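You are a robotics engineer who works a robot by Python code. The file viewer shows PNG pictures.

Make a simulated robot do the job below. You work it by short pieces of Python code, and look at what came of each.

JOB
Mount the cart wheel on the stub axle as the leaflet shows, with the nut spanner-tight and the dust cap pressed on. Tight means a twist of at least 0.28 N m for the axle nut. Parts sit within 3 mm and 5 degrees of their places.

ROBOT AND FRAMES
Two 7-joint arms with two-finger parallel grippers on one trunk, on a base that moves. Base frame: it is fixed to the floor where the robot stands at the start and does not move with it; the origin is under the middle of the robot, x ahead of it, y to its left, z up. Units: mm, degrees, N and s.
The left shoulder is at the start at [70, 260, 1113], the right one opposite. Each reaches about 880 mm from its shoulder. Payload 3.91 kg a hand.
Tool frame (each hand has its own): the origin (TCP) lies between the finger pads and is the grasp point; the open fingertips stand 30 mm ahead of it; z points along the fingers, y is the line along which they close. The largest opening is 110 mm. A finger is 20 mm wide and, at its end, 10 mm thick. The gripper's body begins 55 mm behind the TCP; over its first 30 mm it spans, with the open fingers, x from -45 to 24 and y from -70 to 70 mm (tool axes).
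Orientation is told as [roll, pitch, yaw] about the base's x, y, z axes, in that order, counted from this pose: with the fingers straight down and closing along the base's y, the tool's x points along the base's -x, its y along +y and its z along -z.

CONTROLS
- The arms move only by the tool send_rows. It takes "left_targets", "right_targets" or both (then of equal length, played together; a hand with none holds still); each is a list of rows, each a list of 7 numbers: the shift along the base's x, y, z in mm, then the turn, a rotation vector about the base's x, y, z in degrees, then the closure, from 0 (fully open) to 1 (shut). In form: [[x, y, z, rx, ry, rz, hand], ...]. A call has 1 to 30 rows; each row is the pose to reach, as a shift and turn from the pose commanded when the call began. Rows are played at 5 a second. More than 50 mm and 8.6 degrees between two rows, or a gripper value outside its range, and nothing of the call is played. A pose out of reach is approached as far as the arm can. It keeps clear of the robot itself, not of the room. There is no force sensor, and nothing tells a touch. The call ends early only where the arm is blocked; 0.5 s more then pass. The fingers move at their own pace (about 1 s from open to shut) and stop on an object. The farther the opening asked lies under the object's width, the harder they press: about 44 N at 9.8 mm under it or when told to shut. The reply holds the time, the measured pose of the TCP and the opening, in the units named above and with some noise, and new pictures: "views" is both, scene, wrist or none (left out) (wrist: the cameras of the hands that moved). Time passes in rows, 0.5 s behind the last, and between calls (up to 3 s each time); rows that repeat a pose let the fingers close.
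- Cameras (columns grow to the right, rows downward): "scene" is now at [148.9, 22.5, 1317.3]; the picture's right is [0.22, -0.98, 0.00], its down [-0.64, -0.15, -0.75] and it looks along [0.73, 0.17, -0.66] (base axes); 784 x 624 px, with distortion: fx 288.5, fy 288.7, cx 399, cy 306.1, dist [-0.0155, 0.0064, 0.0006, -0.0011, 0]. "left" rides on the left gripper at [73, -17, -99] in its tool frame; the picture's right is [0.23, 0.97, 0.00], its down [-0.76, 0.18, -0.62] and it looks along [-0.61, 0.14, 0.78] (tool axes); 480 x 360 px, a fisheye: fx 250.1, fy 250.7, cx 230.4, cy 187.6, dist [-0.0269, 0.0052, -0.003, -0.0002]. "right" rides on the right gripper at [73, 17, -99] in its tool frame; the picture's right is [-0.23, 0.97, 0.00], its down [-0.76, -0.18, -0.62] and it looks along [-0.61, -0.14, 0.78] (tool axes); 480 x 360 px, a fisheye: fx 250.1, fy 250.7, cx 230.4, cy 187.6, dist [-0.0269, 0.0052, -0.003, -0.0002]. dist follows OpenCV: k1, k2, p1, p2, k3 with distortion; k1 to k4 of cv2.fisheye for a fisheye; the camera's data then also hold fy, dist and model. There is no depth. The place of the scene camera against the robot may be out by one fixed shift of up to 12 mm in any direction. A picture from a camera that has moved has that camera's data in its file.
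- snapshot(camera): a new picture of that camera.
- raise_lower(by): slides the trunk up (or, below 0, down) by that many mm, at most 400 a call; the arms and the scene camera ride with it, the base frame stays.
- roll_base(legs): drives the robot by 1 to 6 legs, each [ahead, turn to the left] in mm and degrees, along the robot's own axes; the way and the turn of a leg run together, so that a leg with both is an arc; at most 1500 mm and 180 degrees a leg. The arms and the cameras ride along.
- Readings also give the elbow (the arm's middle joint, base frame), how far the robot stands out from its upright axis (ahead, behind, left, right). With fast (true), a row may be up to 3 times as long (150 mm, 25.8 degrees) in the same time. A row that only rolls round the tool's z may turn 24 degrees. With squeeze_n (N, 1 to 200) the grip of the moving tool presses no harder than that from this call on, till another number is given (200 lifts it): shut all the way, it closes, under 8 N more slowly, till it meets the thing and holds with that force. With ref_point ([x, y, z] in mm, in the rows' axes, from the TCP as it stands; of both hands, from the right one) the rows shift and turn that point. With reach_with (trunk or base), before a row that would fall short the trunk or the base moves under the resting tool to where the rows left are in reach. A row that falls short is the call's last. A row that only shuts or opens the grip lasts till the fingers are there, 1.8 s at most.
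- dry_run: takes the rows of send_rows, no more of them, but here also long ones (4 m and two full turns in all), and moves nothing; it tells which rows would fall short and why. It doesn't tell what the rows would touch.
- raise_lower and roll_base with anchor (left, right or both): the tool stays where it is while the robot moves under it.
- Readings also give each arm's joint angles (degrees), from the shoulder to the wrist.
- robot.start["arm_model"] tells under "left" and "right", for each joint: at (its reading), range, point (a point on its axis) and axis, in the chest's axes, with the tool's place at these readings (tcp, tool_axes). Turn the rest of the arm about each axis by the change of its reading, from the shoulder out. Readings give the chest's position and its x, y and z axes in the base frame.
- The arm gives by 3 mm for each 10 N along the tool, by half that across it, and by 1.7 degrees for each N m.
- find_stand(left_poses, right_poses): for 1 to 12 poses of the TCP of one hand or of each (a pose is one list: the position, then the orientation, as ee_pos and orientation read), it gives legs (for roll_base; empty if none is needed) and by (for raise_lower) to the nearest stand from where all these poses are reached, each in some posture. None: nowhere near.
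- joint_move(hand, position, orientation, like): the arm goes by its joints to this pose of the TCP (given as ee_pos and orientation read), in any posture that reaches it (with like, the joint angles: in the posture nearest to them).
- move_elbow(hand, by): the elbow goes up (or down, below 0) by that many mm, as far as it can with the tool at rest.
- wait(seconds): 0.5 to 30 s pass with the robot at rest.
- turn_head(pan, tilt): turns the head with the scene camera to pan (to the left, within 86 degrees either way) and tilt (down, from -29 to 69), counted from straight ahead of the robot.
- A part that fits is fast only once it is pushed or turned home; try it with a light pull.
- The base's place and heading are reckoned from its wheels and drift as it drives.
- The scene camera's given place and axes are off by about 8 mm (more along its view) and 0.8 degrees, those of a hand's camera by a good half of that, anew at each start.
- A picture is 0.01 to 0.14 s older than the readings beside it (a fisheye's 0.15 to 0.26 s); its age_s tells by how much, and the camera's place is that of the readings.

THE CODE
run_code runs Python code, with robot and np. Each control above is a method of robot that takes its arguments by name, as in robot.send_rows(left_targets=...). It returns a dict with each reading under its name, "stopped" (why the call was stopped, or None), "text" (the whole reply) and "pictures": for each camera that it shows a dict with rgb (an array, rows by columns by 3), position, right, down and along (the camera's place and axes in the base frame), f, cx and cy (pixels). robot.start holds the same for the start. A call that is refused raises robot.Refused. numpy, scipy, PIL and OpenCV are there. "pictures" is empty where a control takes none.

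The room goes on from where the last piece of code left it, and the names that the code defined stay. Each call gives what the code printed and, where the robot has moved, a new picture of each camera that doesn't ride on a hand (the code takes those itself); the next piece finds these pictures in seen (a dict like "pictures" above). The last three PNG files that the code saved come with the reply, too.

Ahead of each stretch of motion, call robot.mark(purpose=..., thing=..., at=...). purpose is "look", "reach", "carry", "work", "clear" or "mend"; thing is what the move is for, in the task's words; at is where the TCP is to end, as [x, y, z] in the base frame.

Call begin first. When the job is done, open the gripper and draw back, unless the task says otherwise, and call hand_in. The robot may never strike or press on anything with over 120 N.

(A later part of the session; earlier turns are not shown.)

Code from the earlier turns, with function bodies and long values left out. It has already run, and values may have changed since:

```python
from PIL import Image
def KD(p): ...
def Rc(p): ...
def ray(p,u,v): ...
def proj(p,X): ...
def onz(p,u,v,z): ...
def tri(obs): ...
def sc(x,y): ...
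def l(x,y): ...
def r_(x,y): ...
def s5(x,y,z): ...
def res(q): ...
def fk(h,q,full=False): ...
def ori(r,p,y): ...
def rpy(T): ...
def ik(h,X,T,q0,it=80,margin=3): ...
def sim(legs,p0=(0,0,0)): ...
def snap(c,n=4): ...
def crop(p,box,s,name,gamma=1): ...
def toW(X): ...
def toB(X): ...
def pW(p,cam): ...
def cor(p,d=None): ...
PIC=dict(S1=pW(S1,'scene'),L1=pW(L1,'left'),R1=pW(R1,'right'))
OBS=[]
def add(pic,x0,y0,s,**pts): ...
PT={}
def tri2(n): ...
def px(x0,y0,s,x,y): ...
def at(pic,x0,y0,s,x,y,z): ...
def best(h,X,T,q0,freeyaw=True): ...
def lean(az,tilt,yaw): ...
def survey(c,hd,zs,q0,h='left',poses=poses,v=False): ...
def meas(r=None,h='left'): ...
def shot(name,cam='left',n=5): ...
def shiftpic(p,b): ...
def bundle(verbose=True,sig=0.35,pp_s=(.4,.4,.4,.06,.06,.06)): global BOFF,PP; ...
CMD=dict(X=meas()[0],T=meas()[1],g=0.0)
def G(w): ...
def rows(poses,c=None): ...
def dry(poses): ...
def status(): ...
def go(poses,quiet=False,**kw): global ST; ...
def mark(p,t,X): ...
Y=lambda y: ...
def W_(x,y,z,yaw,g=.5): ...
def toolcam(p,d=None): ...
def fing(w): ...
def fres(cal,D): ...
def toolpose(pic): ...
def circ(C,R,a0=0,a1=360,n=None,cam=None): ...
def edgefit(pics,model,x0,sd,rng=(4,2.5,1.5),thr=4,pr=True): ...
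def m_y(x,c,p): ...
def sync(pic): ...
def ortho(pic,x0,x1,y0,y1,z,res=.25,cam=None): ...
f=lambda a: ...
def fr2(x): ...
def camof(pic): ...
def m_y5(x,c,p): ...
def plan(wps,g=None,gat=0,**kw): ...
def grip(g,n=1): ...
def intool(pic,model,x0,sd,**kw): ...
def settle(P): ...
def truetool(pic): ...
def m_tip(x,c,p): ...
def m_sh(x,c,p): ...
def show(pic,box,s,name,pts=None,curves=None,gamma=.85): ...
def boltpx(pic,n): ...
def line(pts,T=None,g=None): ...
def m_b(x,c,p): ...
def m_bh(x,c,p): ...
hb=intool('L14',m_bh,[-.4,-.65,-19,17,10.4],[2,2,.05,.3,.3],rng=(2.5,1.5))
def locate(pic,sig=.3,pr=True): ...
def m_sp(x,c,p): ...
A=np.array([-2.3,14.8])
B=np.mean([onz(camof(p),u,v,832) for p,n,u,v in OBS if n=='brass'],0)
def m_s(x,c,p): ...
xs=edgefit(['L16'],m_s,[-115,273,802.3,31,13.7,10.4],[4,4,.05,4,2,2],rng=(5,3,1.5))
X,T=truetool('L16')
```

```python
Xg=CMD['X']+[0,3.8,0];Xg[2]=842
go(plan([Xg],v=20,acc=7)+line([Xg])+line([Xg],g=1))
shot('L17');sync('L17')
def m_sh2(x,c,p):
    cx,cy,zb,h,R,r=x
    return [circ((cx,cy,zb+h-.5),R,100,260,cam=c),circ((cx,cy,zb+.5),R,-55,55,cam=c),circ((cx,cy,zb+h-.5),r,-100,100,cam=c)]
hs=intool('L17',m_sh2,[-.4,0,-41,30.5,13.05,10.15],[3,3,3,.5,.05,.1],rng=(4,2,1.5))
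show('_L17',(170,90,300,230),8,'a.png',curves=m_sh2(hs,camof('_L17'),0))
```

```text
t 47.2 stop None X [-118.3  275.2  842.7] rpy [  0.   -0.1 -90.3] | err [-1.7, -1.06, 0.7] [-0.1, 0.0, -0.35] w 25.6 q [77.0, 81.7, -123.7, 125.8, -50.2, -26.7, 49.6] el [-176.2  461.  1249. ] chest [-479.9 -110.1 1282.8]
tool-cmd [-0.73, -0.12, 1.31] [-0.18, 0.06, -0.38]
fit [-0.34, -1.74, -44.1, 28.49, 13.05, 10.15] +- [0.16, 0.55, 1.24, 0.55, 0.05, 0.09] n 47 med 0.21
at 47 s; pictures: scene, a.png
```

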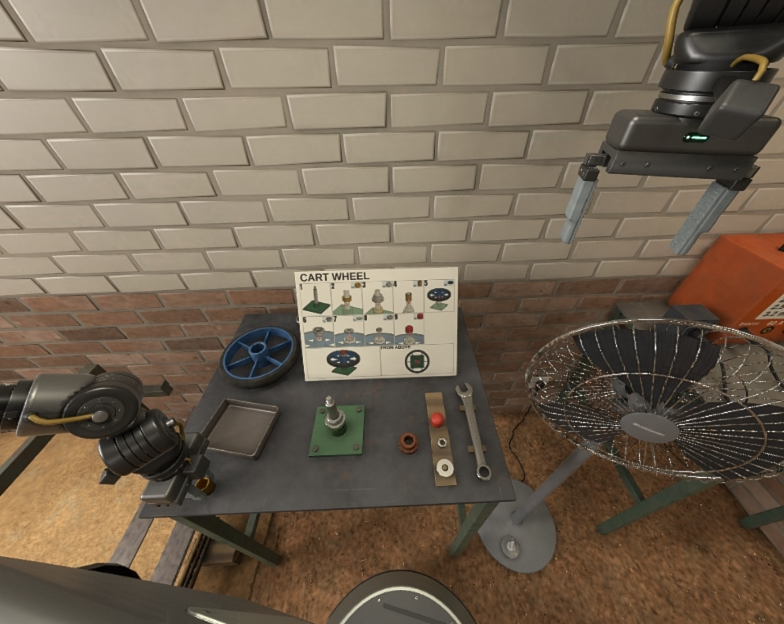

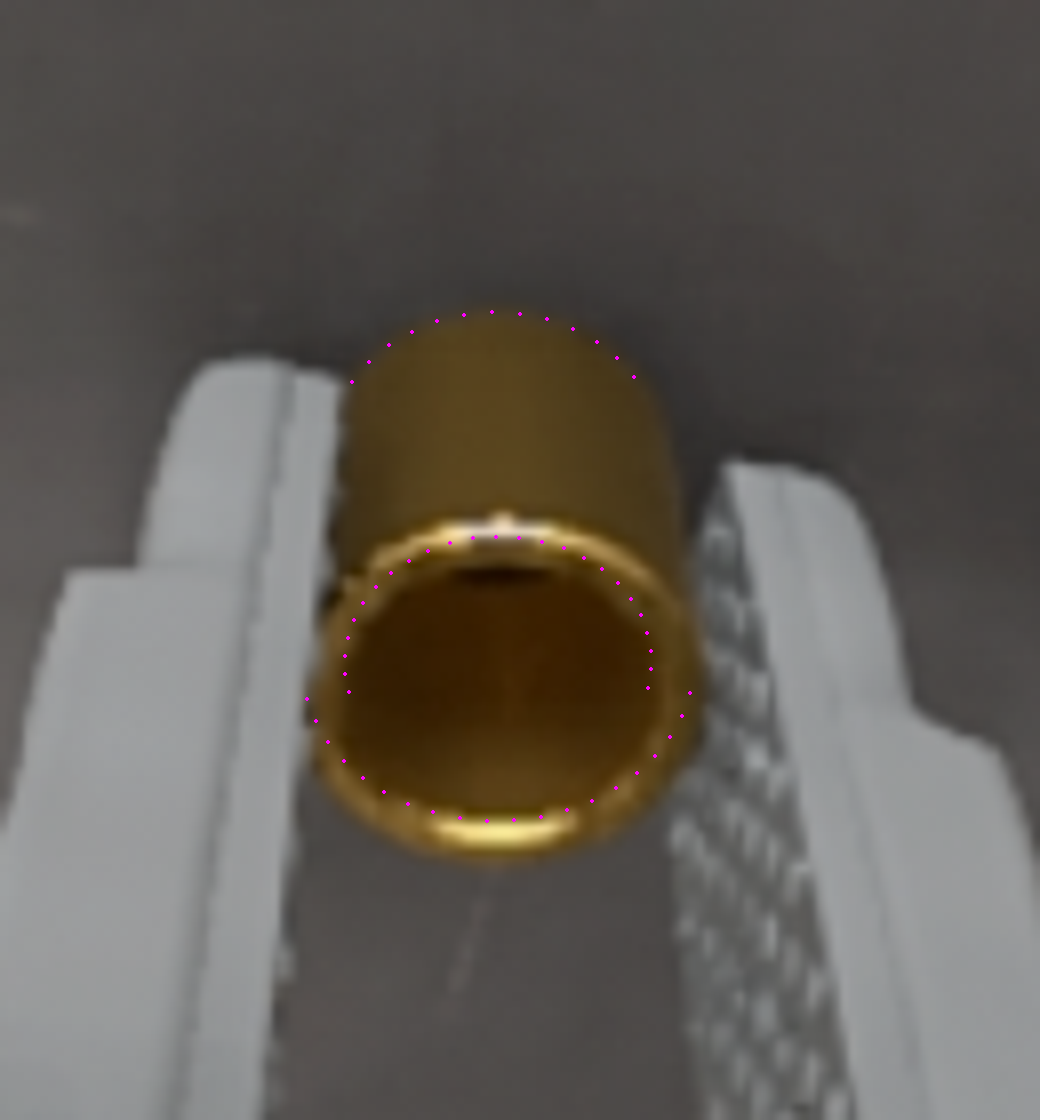

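```python
hs=intool('L17',m_sh2,[-.6,-.8,-41,32,13.3,10.3],[3,3,.7,1,.3,.2],rng=(1.5,1.2,1))
show('_L17',(170,90,300,230),6,'b.png',curves=m_sh2(hs,camof('_L17'),0))
mark('carry','brass sleeve onto the stub axle',[-3,14,911])
go(settle(plan([[-110,268,885],[-45,150,975],[-6,40,999],[-3,14.3,999],[-3,14.3,973]],v=40,acc=10,rnd=8)))
shot('L18');sync('L18')
show('L18',(150,0,330,210),7,'a.png',PT)
```

```text
fit [-0.43, -0.68, -41.2, 30.73, 13.29, 10.16] +- [0.12, 0.41, 0.7, 0.43, 0.15, 0.08] n 52 med 0.13
t 50.4 stop None X [ -4.8  13.8 973.1] rpy [  0.    0.  -90.3] | err [-1.81, -0.49, 0.1] [0.0, 0.0, -0.35] w 25.6 q [98.9, 36.5, -113.7, 124.2, -70.7, -4.1, 100.3] el [  15.3  235.1 1320.9] chest [-480.7 -111.1 1281.9]
tool-cmd [-1.57, 0.24, 2.1] [-0.07, -0.04, -0.29]
at 50 s; pictures: scene, b.png, a.png
```

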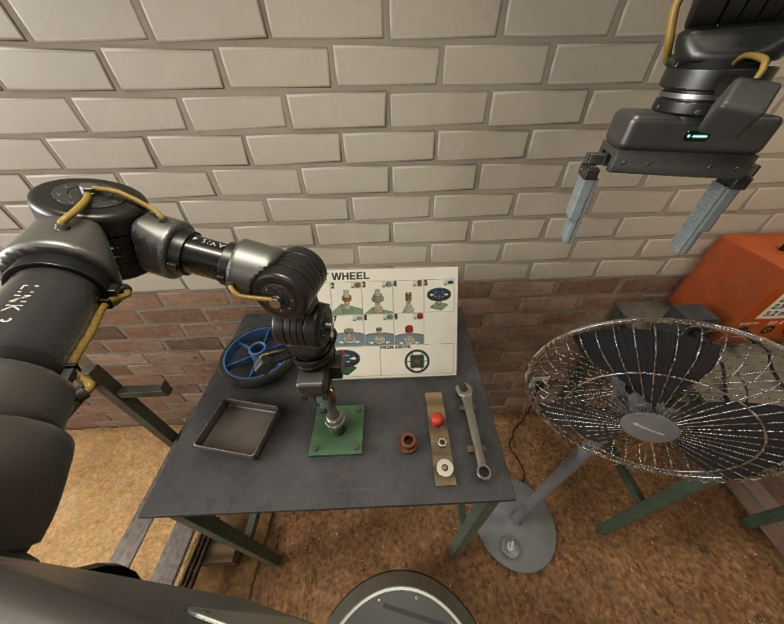

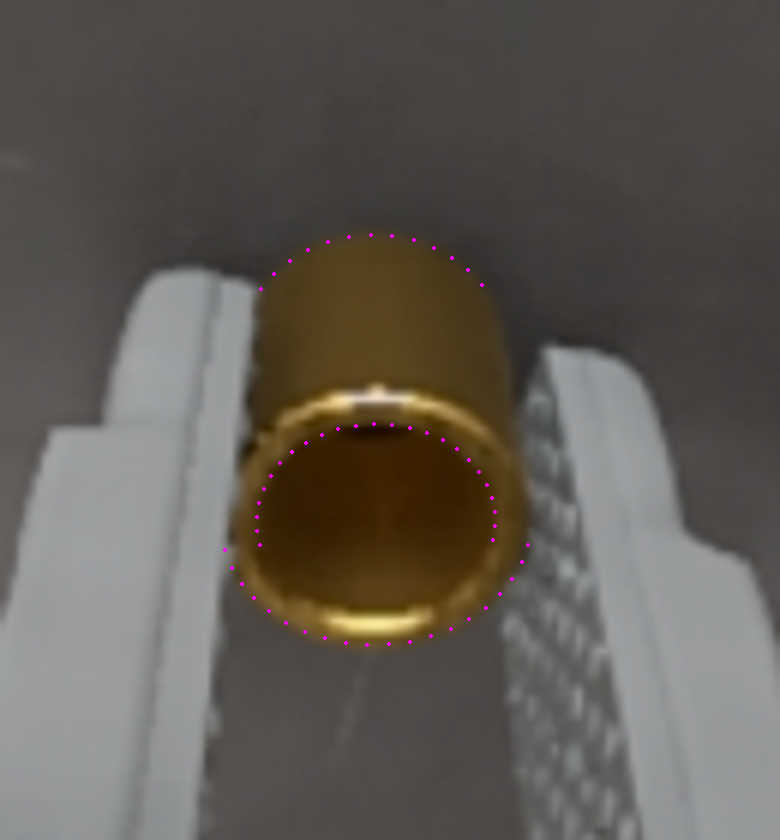

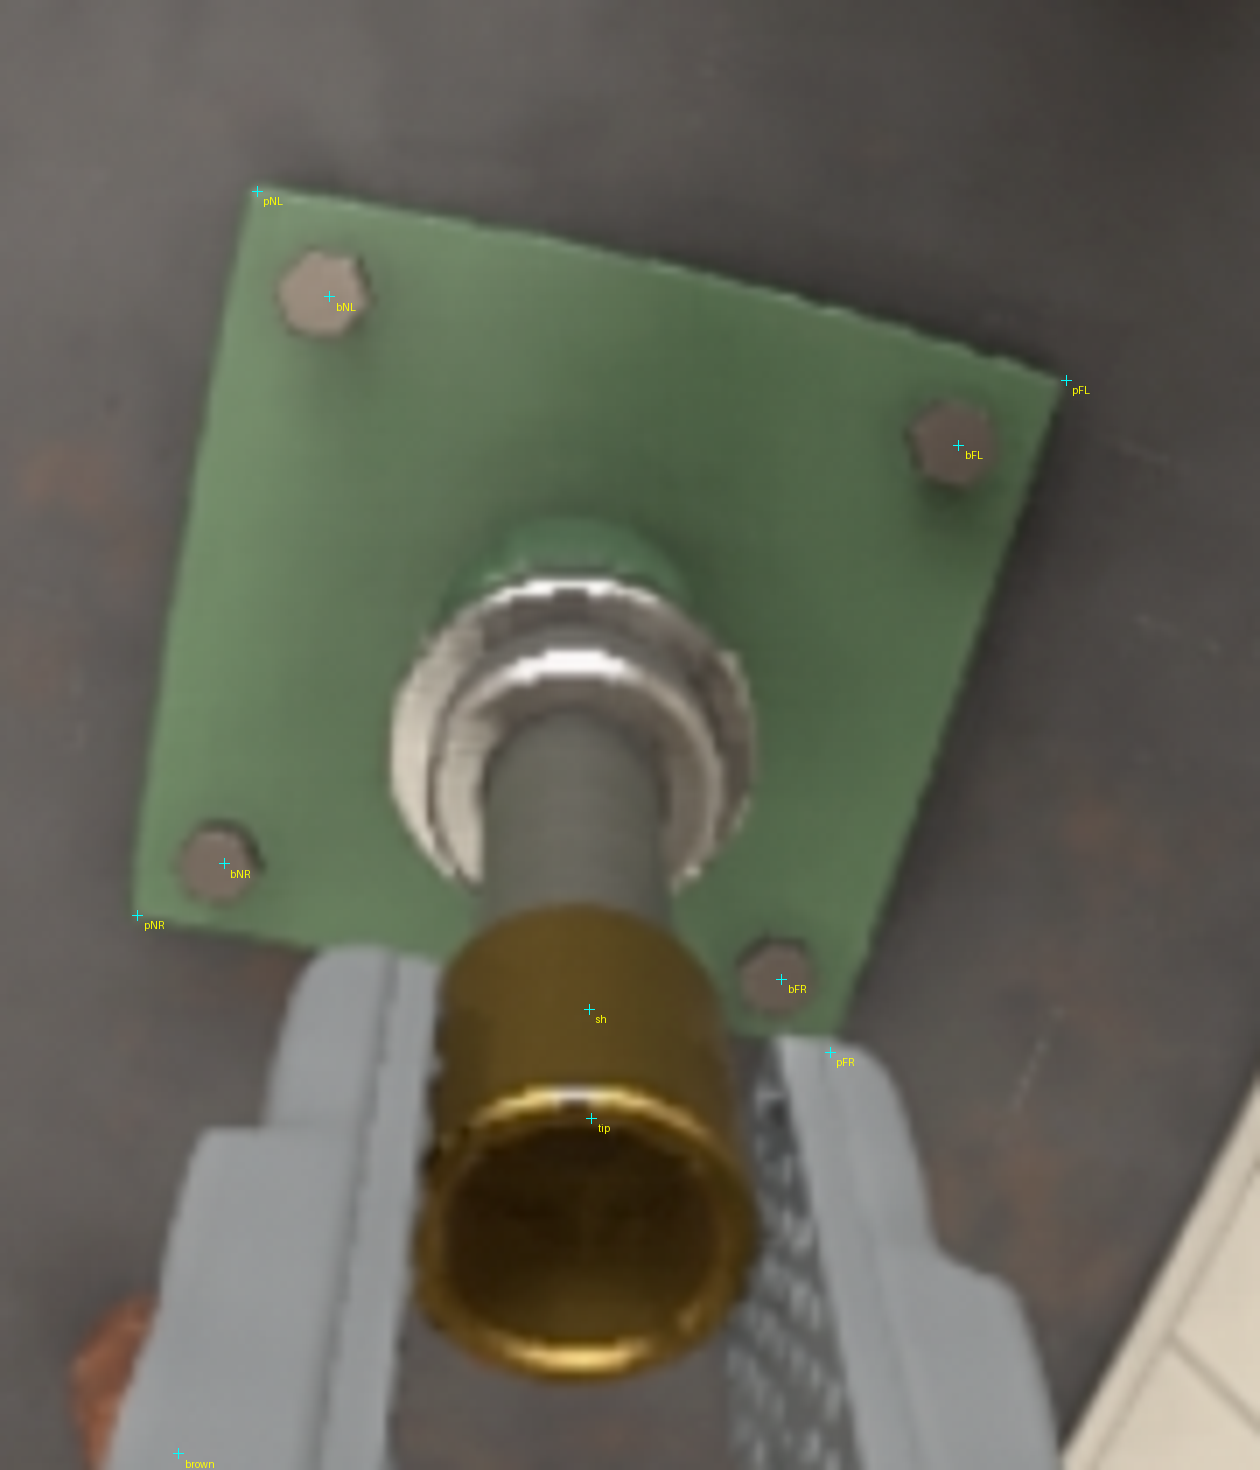

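```python
add('L18',150,0,7,bNL=(322,294),bFL=(953,444),bNR=(216,866),bFR=(777,980),pNL=(251,185),pFL=(1062,379),pNR=(130,913))
X,T=locate('L18');P=X+T@CMD['T'].T@hs[:3];d=PT['tip']-P;print(P,d)
def m_bs(x,c,p): return [circ(x[:3],17.3,55,120,cam=c),circ(x[:3],17.3,-120,-55,cam=c),circ(x[:3]-[0,0,14.5],22.85,-120,120,cam=c)]
xbs=edgefit(['L18'],m_bs,[-3.6,13.4,869],[.3,.3,5])
assert np.hypot(*d[:2])<2.5
A=CMD['X'][:2]+d[:2];dz=X[2]-CMD['X'][2];zf=869+41.2+1.5-dz;print(A,zf)
go(line([[*A,z] for z in [971,967,963,958,950,938,926,917,zf,zf]]))
shot('L19');sync('L19')
show('L19',(120,20,360,300),5,'a.png',PT)
```

```text
L18 res [0.1, 0.0, 0.2, -0.1, 0.1, -0.4, -0.1, -0.1, -0.2, 0.5, 0.1, -0.1, -0.0, 0.3] tool [-3.59, 14.29, 974.2] [0.06, -0.06, -90.19] -cmd [-0.59, -0.01, 1.2]
[ -4.   13.6 933. ] [ 0.4 -0.1 12.8]
fit [-3.41, 13.56, 874.17] +- [0.1, 0.2, 0.75] n 44 med 0.25
[-2.6 14.2] 910.5012430733683
t 52.6 stop None X [ -3.8  14.2 916.4] rpy [  0.2   0.1 -90.3] | err [-1.17, 0.07, 5.9] [0.1, -0.2, -0.35] w 25.6 q [91.6, 35.2, -116.2, 118.8, -67.1, -10.8, 96.1] el [  20.1  225.2 1273.4] chest [-482.4 -109.3 1281.3]
tool-cmd [-1.29, -0.14, 6.17] [0.13, -0.11, -0.24]
at 53 s; pictures: scene, a.png
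```

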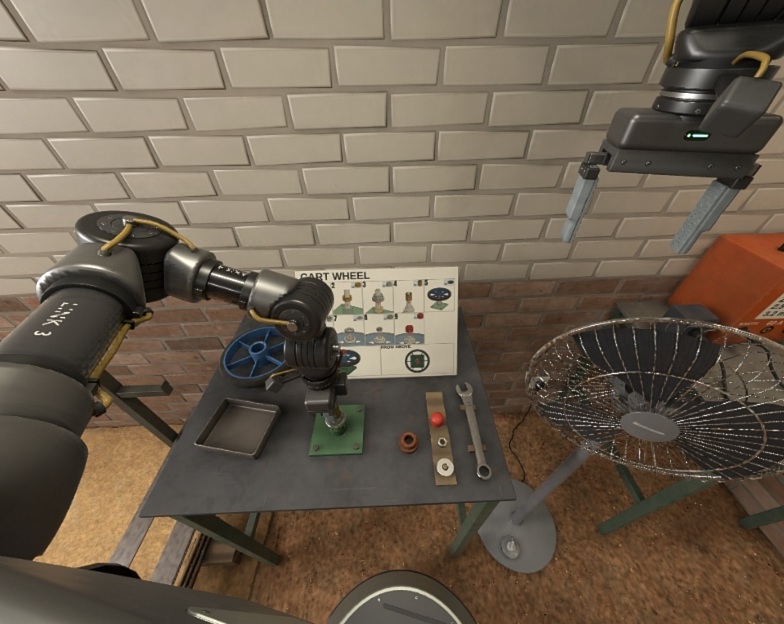

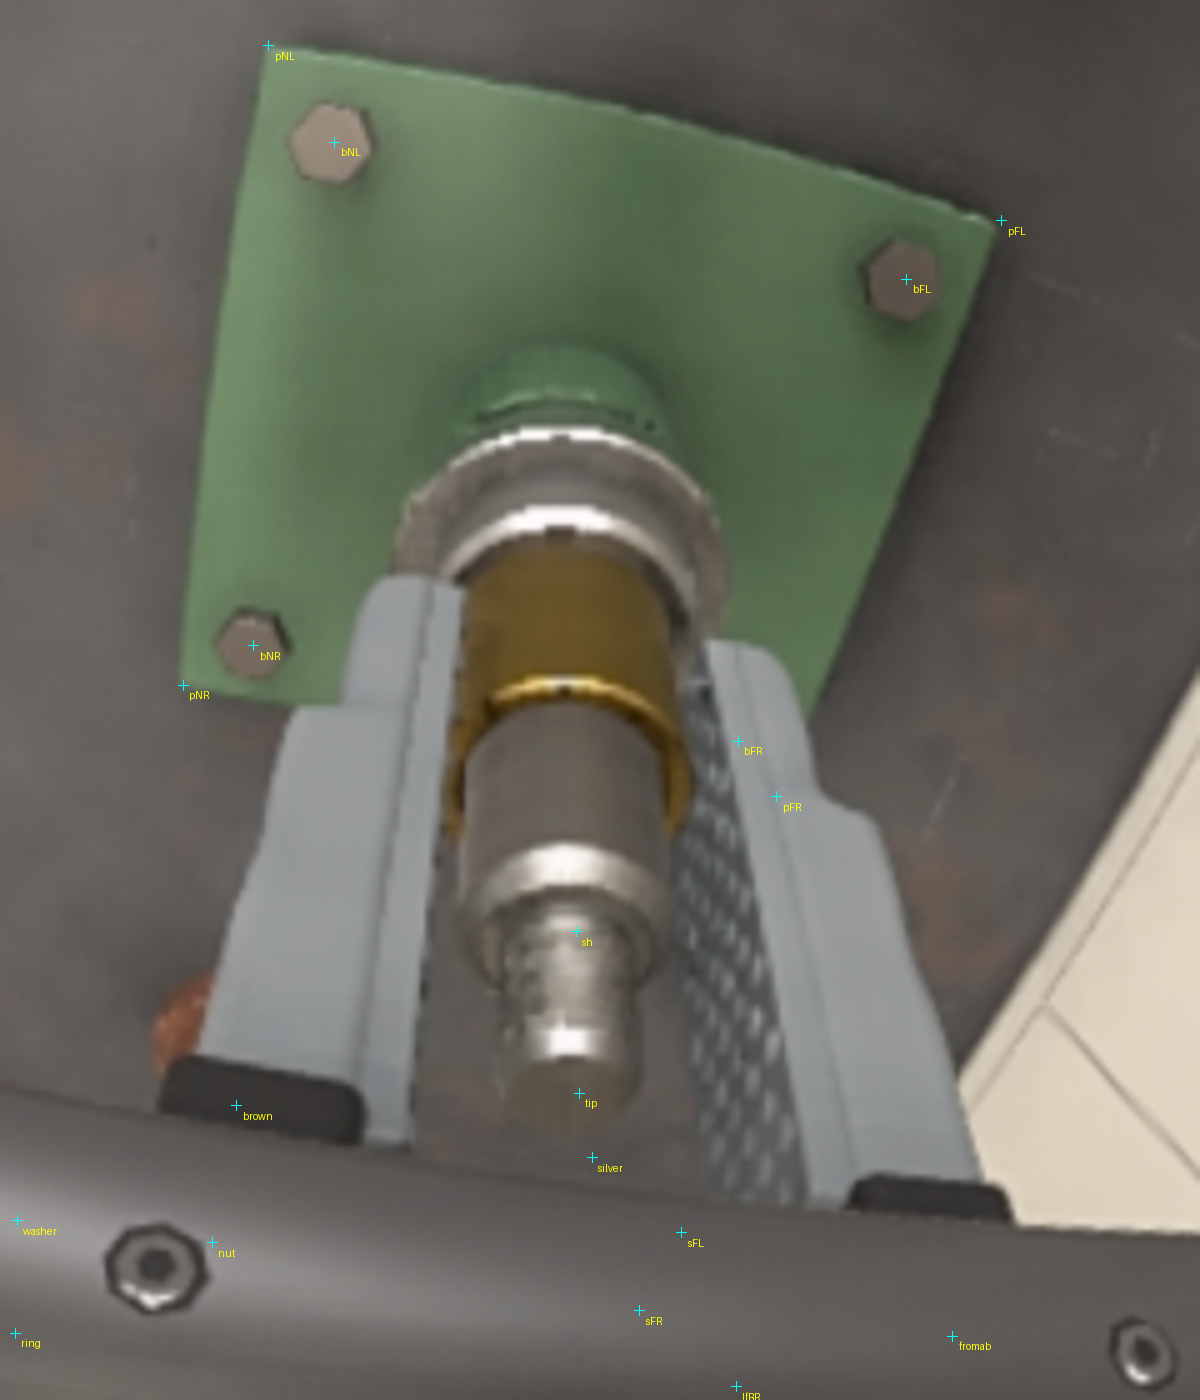

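```python
add('L19',120,20,5,bNL=(330,144),bFL=(902,280),bNR=(251,646),pNL=(266,45),pFL=(996,223),pNR=(179,685))
X,T=locate('L19')
add('L15',120,20,5,bNL=(308,155),bFL=(937,307),bNR=(228,698),pNL=(238,49),pFL=(1036,245),pNR=(156,739));locate('L15')
AX=np.array([*PT['tip'][:2],0])
def m_c(x,c,p): return [circ(AX+[0,0,x[0]],x[1],-100,100,cam=c)]
for z in [834,838]:
    xc=edgefit(['L5','L10','L11'],m_c,[z,20],[5,2],rng=(1.5,1))
from PIL import ImageDraw
ims=[]
for pic,box in [('L5',(195,105,250,165)),('L11',(195,85,270,165)),('L14',(200,65,265,135)),('L19',(190,80,275,170))]:
    c=camof(pic)
    cs=[circ(AX+[0,0,810],20,-80,80,cam=c),circ(AX+[0,0,838],20,-100,100,cam=c)]
    if pic=='L14':cs+=[circ(AX+[0,0,852],17,-120,120,cam=c)]
    if pic=='L19':cs+=[circ(AX+[0,0,860],23,-100,100,cam=c),circ(AX+[0,0,874],17.3,-60,60,cam=c),circ(AX+[0,0,905],13.3,-100,100,cam=c),circ(AX+[0,0,927.5],8,-100,100,cam=c)]
    show(pic,box,600/(box[3]-box[1]),'t.png',curves=cs,gamma=.7);ims.append(Image.open('t.png').copy())
im=Image.new('RGB',(1140,1200))
for i,k in enumerate(ims):im.paste(k,((i%2)*570,(i//2)*600))
im.save('a.png');import os;os.remove('t.png')
```

```text
L19 res [0.2, -0.1, 0.0, 0.0, -0.2, -0.1, -0.2, 0.4, 0.2, -0.2, 0.1, 0.0] tool [-3.28, 14.37, 916.99] [0.13, 0.14, -90.16] -cmd [-0.65, 0.22, 6.49]
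L15 res [0.2, 0.2, -0.2, 0.0, 0.1, 0.1, -0.2, 0.1, 0.5, -0.3, -0.2, -0.2] tool [-3.1, 14.3, 897.98] [0.06, -0.03, -90.15] -cmd [-0.47, 0.15, -12.52]
fit [834.76, 20.24] +- [0.33, 0.08] n 58 med 0.19
fit [838.82, 19.88] +- [0.36, 0.09] n 59 med 0.37
at 53 s; pictures: a.png
```

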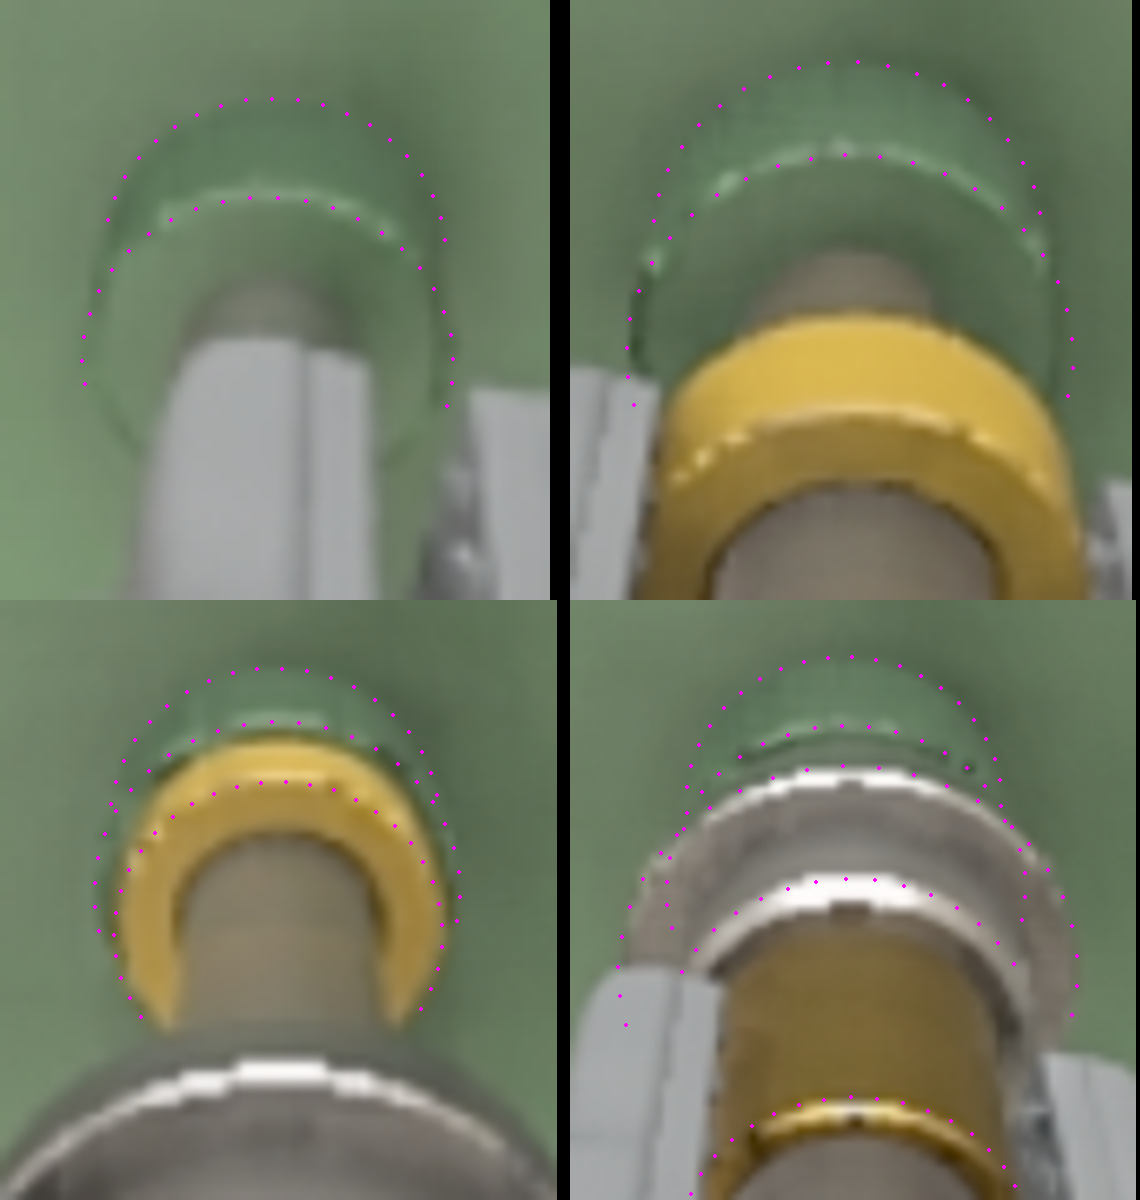

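```python
mark('clear','brass sleeve',[-3,105,925])
Xr=CMD['X']+[0,0,4.5]
go(line([Xr])+line([Xr],g=G(70)),quiet=True)
go(settle(plan([[-3,105,925]],v=34,acc=12)))
shot('L20');sync('L20')
show('L20',(150,100,310,270),8,'a.png',PT,gamma=.7)
```

```text
t 55.3 stop None X [ -5.2 105.5 927.1] rpy [  0.2  -0.3 -90.2] | err [-2.23, 0.54, 2.1] [-0.3, -0.2, -0.25] w 70.1 q [94.4, 50.6, -118.6, 123.9, -66.8, -11.5, 85.1] el [ -22.7  320.5 1289.6] chest [-480.2 -110.2 1281.4]
tool-cmd [-1.67, -1.0, 1.18] [-0.34, -0.16, -0.2]
at 55 s; pictures: scene, a.png
```

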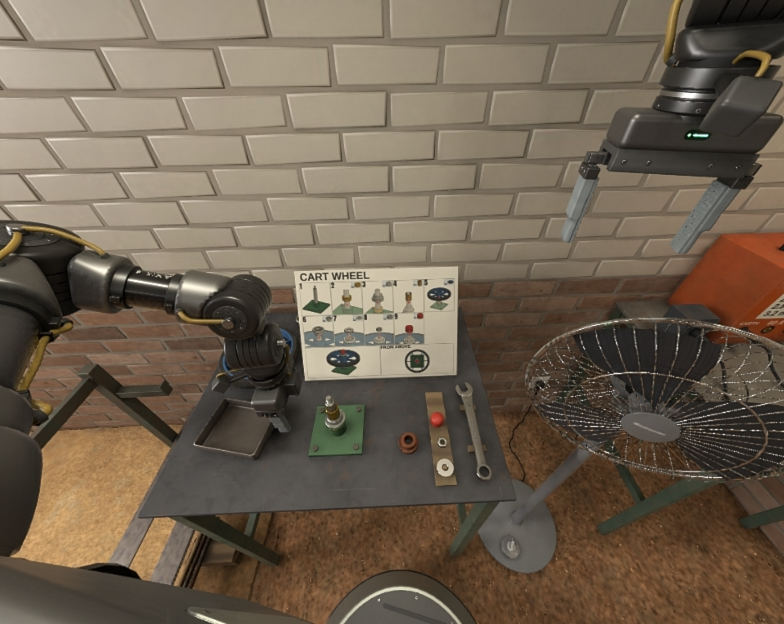

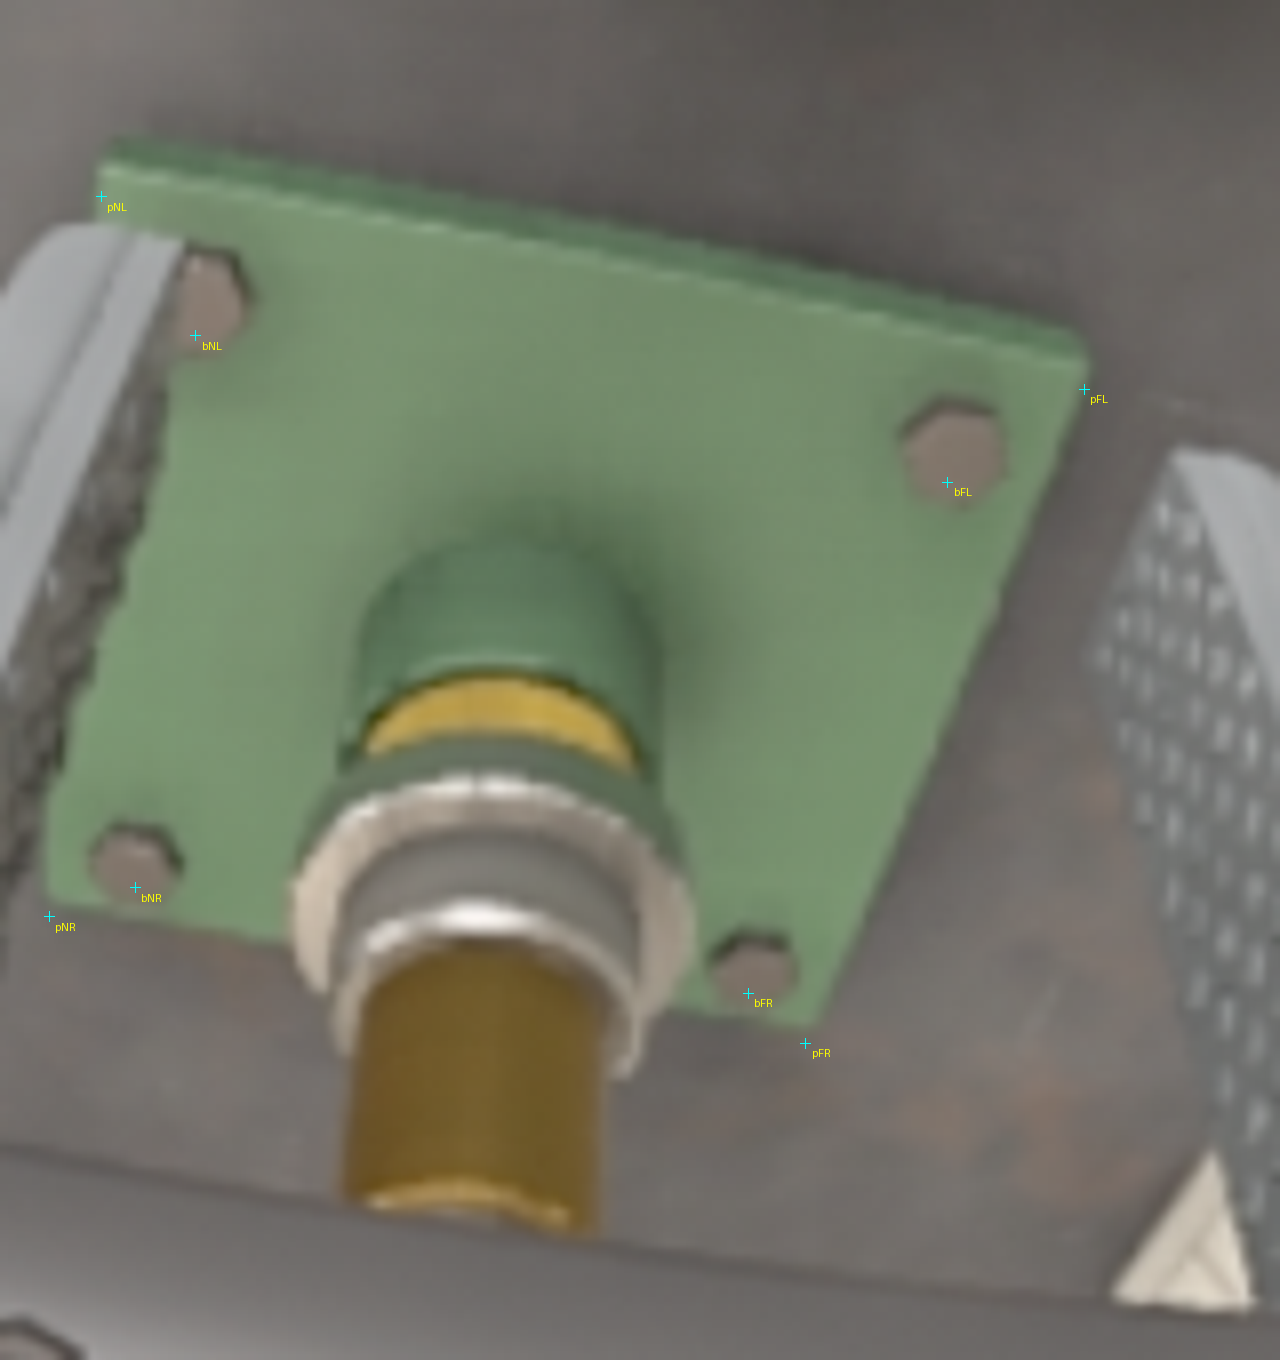

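```python
add('L20',150,100,8,bFL=(953,456),bNR=(133,868),bFR=(753,974),pNL=(101,165),pFL=(1091,362),pNR=(43,900),pFR=(812,1027))
X,T=locate('L20')
c=camof('L20')
def hz(pic,u,v,R):
    o,d=ray(camof(pic),u,v);a=d[0]**2+d[1]**2;e=o[:2]-AX[:2];b=e@d[:2];t=(-b-np.sqrt(b*b-a*(e@e-R*R)))/a;return round(float(o[2]+t*d[2]),1)
for n,(x,y),R in [('collar base',(512,538),20),('collar top',(503,659),19.7),('spacer bottom',(500,677),16.7),('flange bottom',(495,727),22.7),('flange top',(488,784),22.6),('boss base',(484,828),17.5),('boss top',(478,912),16.8),('sleeve bottom',(476,947),13.2),('sleeve top',(464,1188),13)]:
    print(n,hz('L20',*px(150,100,8,x,y),R))
o,d=ray(c,*px(150,100,8,600,219));o2,d2=ray(c,*px(150,100,8,594,252));P2=o2+d2*(809.7-o2[2])/d2[2];print('plate edge',P2,'table z',o[2]+d[2]*(P2[1]+.3-o[1])/d[1])
```

```text
L20 res [0.1, -0.1, 0.0, 0.0, -0.2, 0.2, -0.1, 0.2, 0.0, -0.0, 0.4, -0.2, -0.3, -0.1] tool [-4.21, 100.22, 926.06] [0.17, -0.39, -90.2] -cmd [-1.21, -4.78, 1.06]
collar base 810.6
collar top 835.0
spacer bottom 834.6
flange bottom 851.0
flange top 860.2
boss base 861.5
boss top 873.4
sleeve bottom 874.8
sleeve top 905.7
plate edge [ -5.1  73.6 809.7] table z 801.0201257983388
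at 55 s; pictures: none, as the robot has not moved
```

```python
def settle(P): return P+[P[-1]]*2
ZT=801.2
H=PT['hub'];print(H)
mark('reach','cart wheel (step 5)',[H[0],H[1],873])
go(settle(plan([([90,215,935],Y(-72)),([H[0]-5,H[1],925],Y(-60)),([H[0],H[1],905],Y(-60))],v=42,acc=12,rnd=14)))
shot('L21');sync('L21')
show('L21',(0,0,480,360),3.2,'a.png',PT)
```

```text
[216.3 258.4 861. ]
t 57.9 stop None X [216.6 258.3 904. ] rpy [ -0.   -0.1 -60.2] | err [0.27, -0.14, -1.0] [-0.09, -0.05, -0.25] w 70.1 q [89.4, 45.4, -121.2, 56.0, -62.5, 16.8, 59.8] el [  -6.8  288.9 1262.9] chest [-478.9 -110.  1281.7]
tool-cmd [-0.84, 0.23, -0.57] [-0.2, -0.16, -0.16]
at 58 s; pictures: scene, a.png
```

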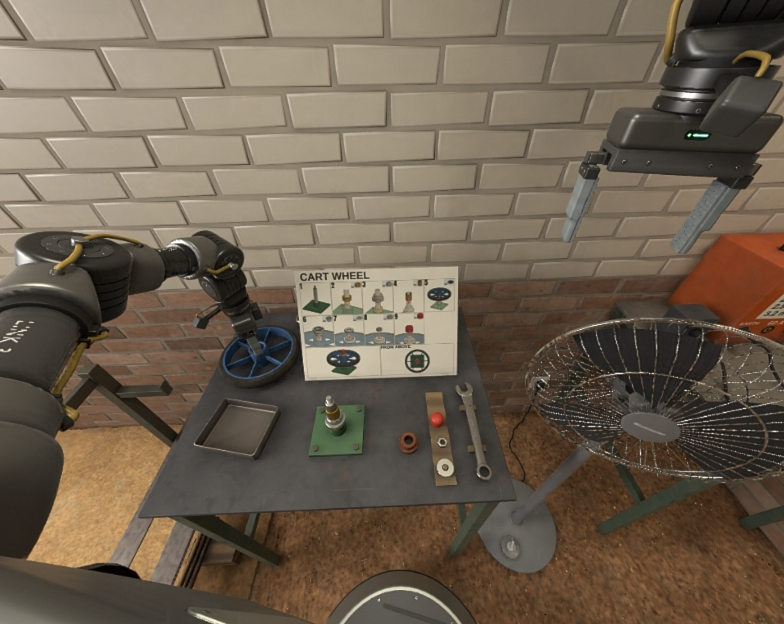

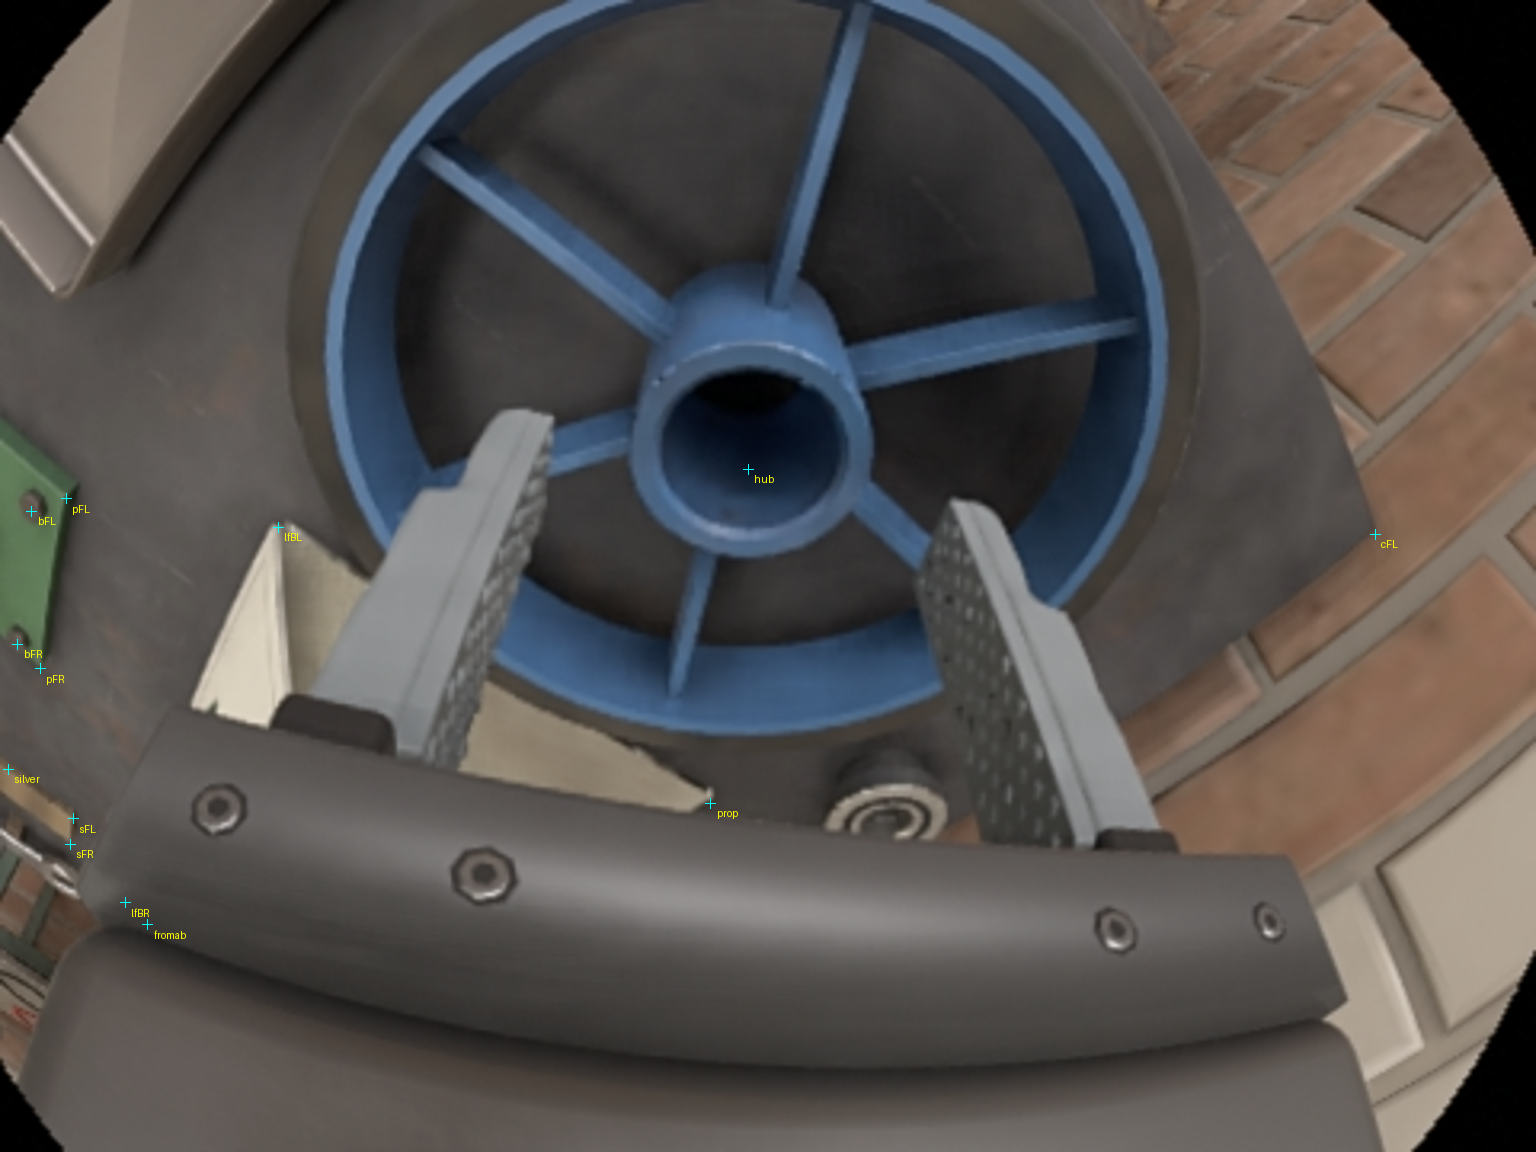

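```python
add('L21',0,0,3.2,bFL=(31,506),bFR=(17,637),lfBL=(277,523),prop=(712,797),cFL=(1374,532),hub=(752,454),rear=(887,819))
add('L1',140,80,8,rear=(360,873));add('L2',0,0,4.5,rear=(833,851))
for k in [k for k in PIC if k.startswith('_')]:PIC.pop(k)
OBS[:]=[o for o in OBS if o[0] not in('L15','L20')]
bundle(['tip','hub','rear','prop','lfBL','lfTL','cFL','bNL','nut','washer','ring'],pp_s=(1.2,1.2,1.2,.15,.15,.15))
def m_h(x,c,p):
    cx,cy,zb,h,R,r=x
    return [circ((cx,cy,zb+h-.5),R,95,265,cam=c),circ((cx,cy,zb+.5),R,-60,60,cam=c),circ((cx,cy,zb+h-.5),r,-100,100,cam=c),circ((cx,cy,zb),r,150,210,cam=c)]
xh=edgefit(['L21'],m_h,[*PT['hub'][:2],801.2,60,23.5,17.7],[3,3,1,2,2,2],rng=(3,2,1.5))
X,T=truetool('L21');print(X,X-CMD['X'],xh[:2]-X[:2])
show('L21',(185,70,285,185),10,'a.png',curves=m_h(xh,camof('L21'),0),gamma=.7)
```

```text
S1 rms 0.20 [] [-0.17, 0.01, -0.12, 0.04, -0.06, 0.01]
L1 rms 0.17 [] [-0.28, 0.41, -0.33, -0.01, -0.09, 0.06]
R1 rms 0.22 [] [-0.05, -0.1, 0.17, -0.05, 0.01, -0.07]
S2 rms 0.17 [] [0.06, 0.16, 0.17, -0.07, 0.04, 0.02]
L2 rms 0.22 [] [0.55, 0.34, -0.3, -0.08, -0.08, 0.21]
R2 rms 0.11 [] [-0.05, 0.42, -0.63, -0.02, 0.02, 0.05]
L3 rms 0.44 [] [0.52, 2.37, 0.96, -0.15, 0.0, 0.16]
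L5 rms 0.25 [] [-0.69, -1.01, 0.39, 0.06, -0.05, -0.05]
L9 rms 0.17 [] [-1.94, -1.67, -1.62, 0.04, -0.0, 0.05]
L10 rms 0.15 [] [0.03, -0.59, 0.33, 0.08, 0.18, -0.08]
L11 rms 0.23 [] [-0.47, 0.93, 0.2, -0.01, 0.04, -0.06]
L12 rms 0.14 [] [-0.2, -0.98, -0.13, 0.09, 0.01, 0.06]
L14 rms 0.12 [] [1.24, 0.08, 0.95, -0.06, 0.02, -0.1]
L18 rms 0.15 [] [0.39, -0.32, 0.91, 0.01, 0.06, -0.04]
L19 rms 0.13 [] [0.21, -0.09, -0.44, 0.02, 0.04, -0.02]
L21 rms 0.21 [] [0.22, 1.27, -0.25, -0.05, 0.01, -0.06]
base [ 0.9 -2.7 -0.3]
scene [-2.75, 4.44, 2.8, -0.44, -0.38, 0.47] +- [1.94, 1.95, 1.79, 0.17, 0.17, 0.15]
left [-2.18, -3.86, 5.92, 0.11, 0.33, 0.0] +- [0.29, 0.28, 0.37, 0.1, 0.11, 0.09]
right [-0.6, 2.06, -6.26, -0.46, 0.15, -0.13] +- [1.78, 1.79, 1.86, 0.18, 0.17, 0.15]
bNL [-49.8  59.6 814. ] +- [0.5 0.5 0.9]
cFL [425.5 387.7 800.9] +- [2.7 1.6 2.3]
hub [216.6 259.5 859. ] +- [0.9 0.7 1.2]
lfBL [138.2 122.  804.8] +- [0.7 0.6 1. ]
lfTL [ 273.   116.3 1072.1] +- [2.5 1.6 1.5]
nut [ -50.4 -227.8  815.5] +- [0.8 1.1 1.1]
prop [329.8 119.8 804. ] +- [1.4 1.  1.4]
rear [374.2 170.5 821. ] +- [1.8 1.1 1.7]
ring [-118.4 -305.   820.6] +- [1.2 1.4 2.1]
tip [ -4.1  13.5 945.8] +- [0.5 0.6 0.7]
washer [-107.  -224.1  823.6] +- [2.6 1.7 5.9]
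fit [216.67, 259.14, 801.13, 57.87, 24.27, 17.78] +- [0.3, 0.3, 0.99, 0.57, 0.2, 0.12] n 61 med 0.2
[216.3 258.1 905.5] [-0.  -0.3  0.5] [0.4 1. ]
at 58 s; pictures: a.png
```

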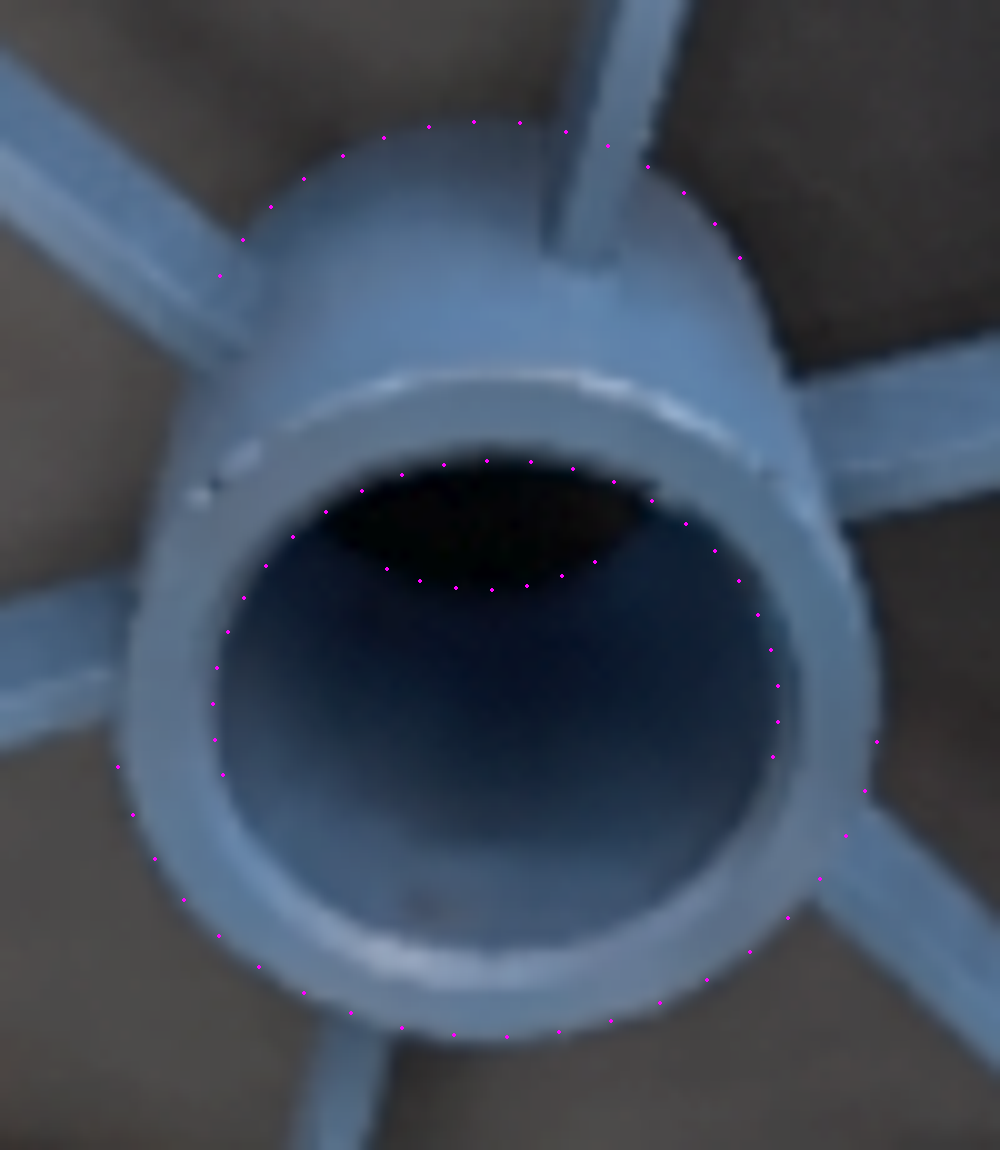

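```python
Xg=CMD['X']+[.4,1,0];Xg[2]=871
go(plan([Xg],v=20,acc=7)+line([Xg])+line([Xg],g=1))
shot('L22');sync('L22')
def m_hh(x,c,p):
    cx,cy,zb,h,R,r=x
    return [circ((cx,cy,zb+h-.5),R,115,245,cam=c),circ((cx,cy,zb+.5),R,-55,55,cam=c),circ((cx,cy,zb+h-.5),r,-90,90,cam=c)]
hh=intool('L22',m_hh,[0,0,-70.3,57.9,24.27,17.78],[3,3,1.5,.2,.05,.1],rng=(3,2,1.5))
show('_L22',(100,0,380,260),5,'a.png',curves=m_hh(hh,camof('_L22'),0))
```

```text
t 60.2 stop None X [217.1 256.4 871.5] rpy [  0.1  -0.1 -60.2] | err [0.41, -2.97, 0.5] [-0.04, -0.14, -0.25] w 47.6 q [84.8, 43.6, -120.9, 51.8, -59.3, 17.3, 59.0] el [   1.1  280.1 1238.7] chest [-478.5 -109.9 1281.7]
tool-cmd [1.72, -0.82, 1.09] [-0.19, -0.23, -0.25]
fit [-1.22, 1.76, -70.4, 57.87, 24.28, 17.75] +- [0.14, 0.15, 0.38, 0.2, 0.05, 0.07] n 48 med 0.22
at 60 s; pictures: scene, a.png
```

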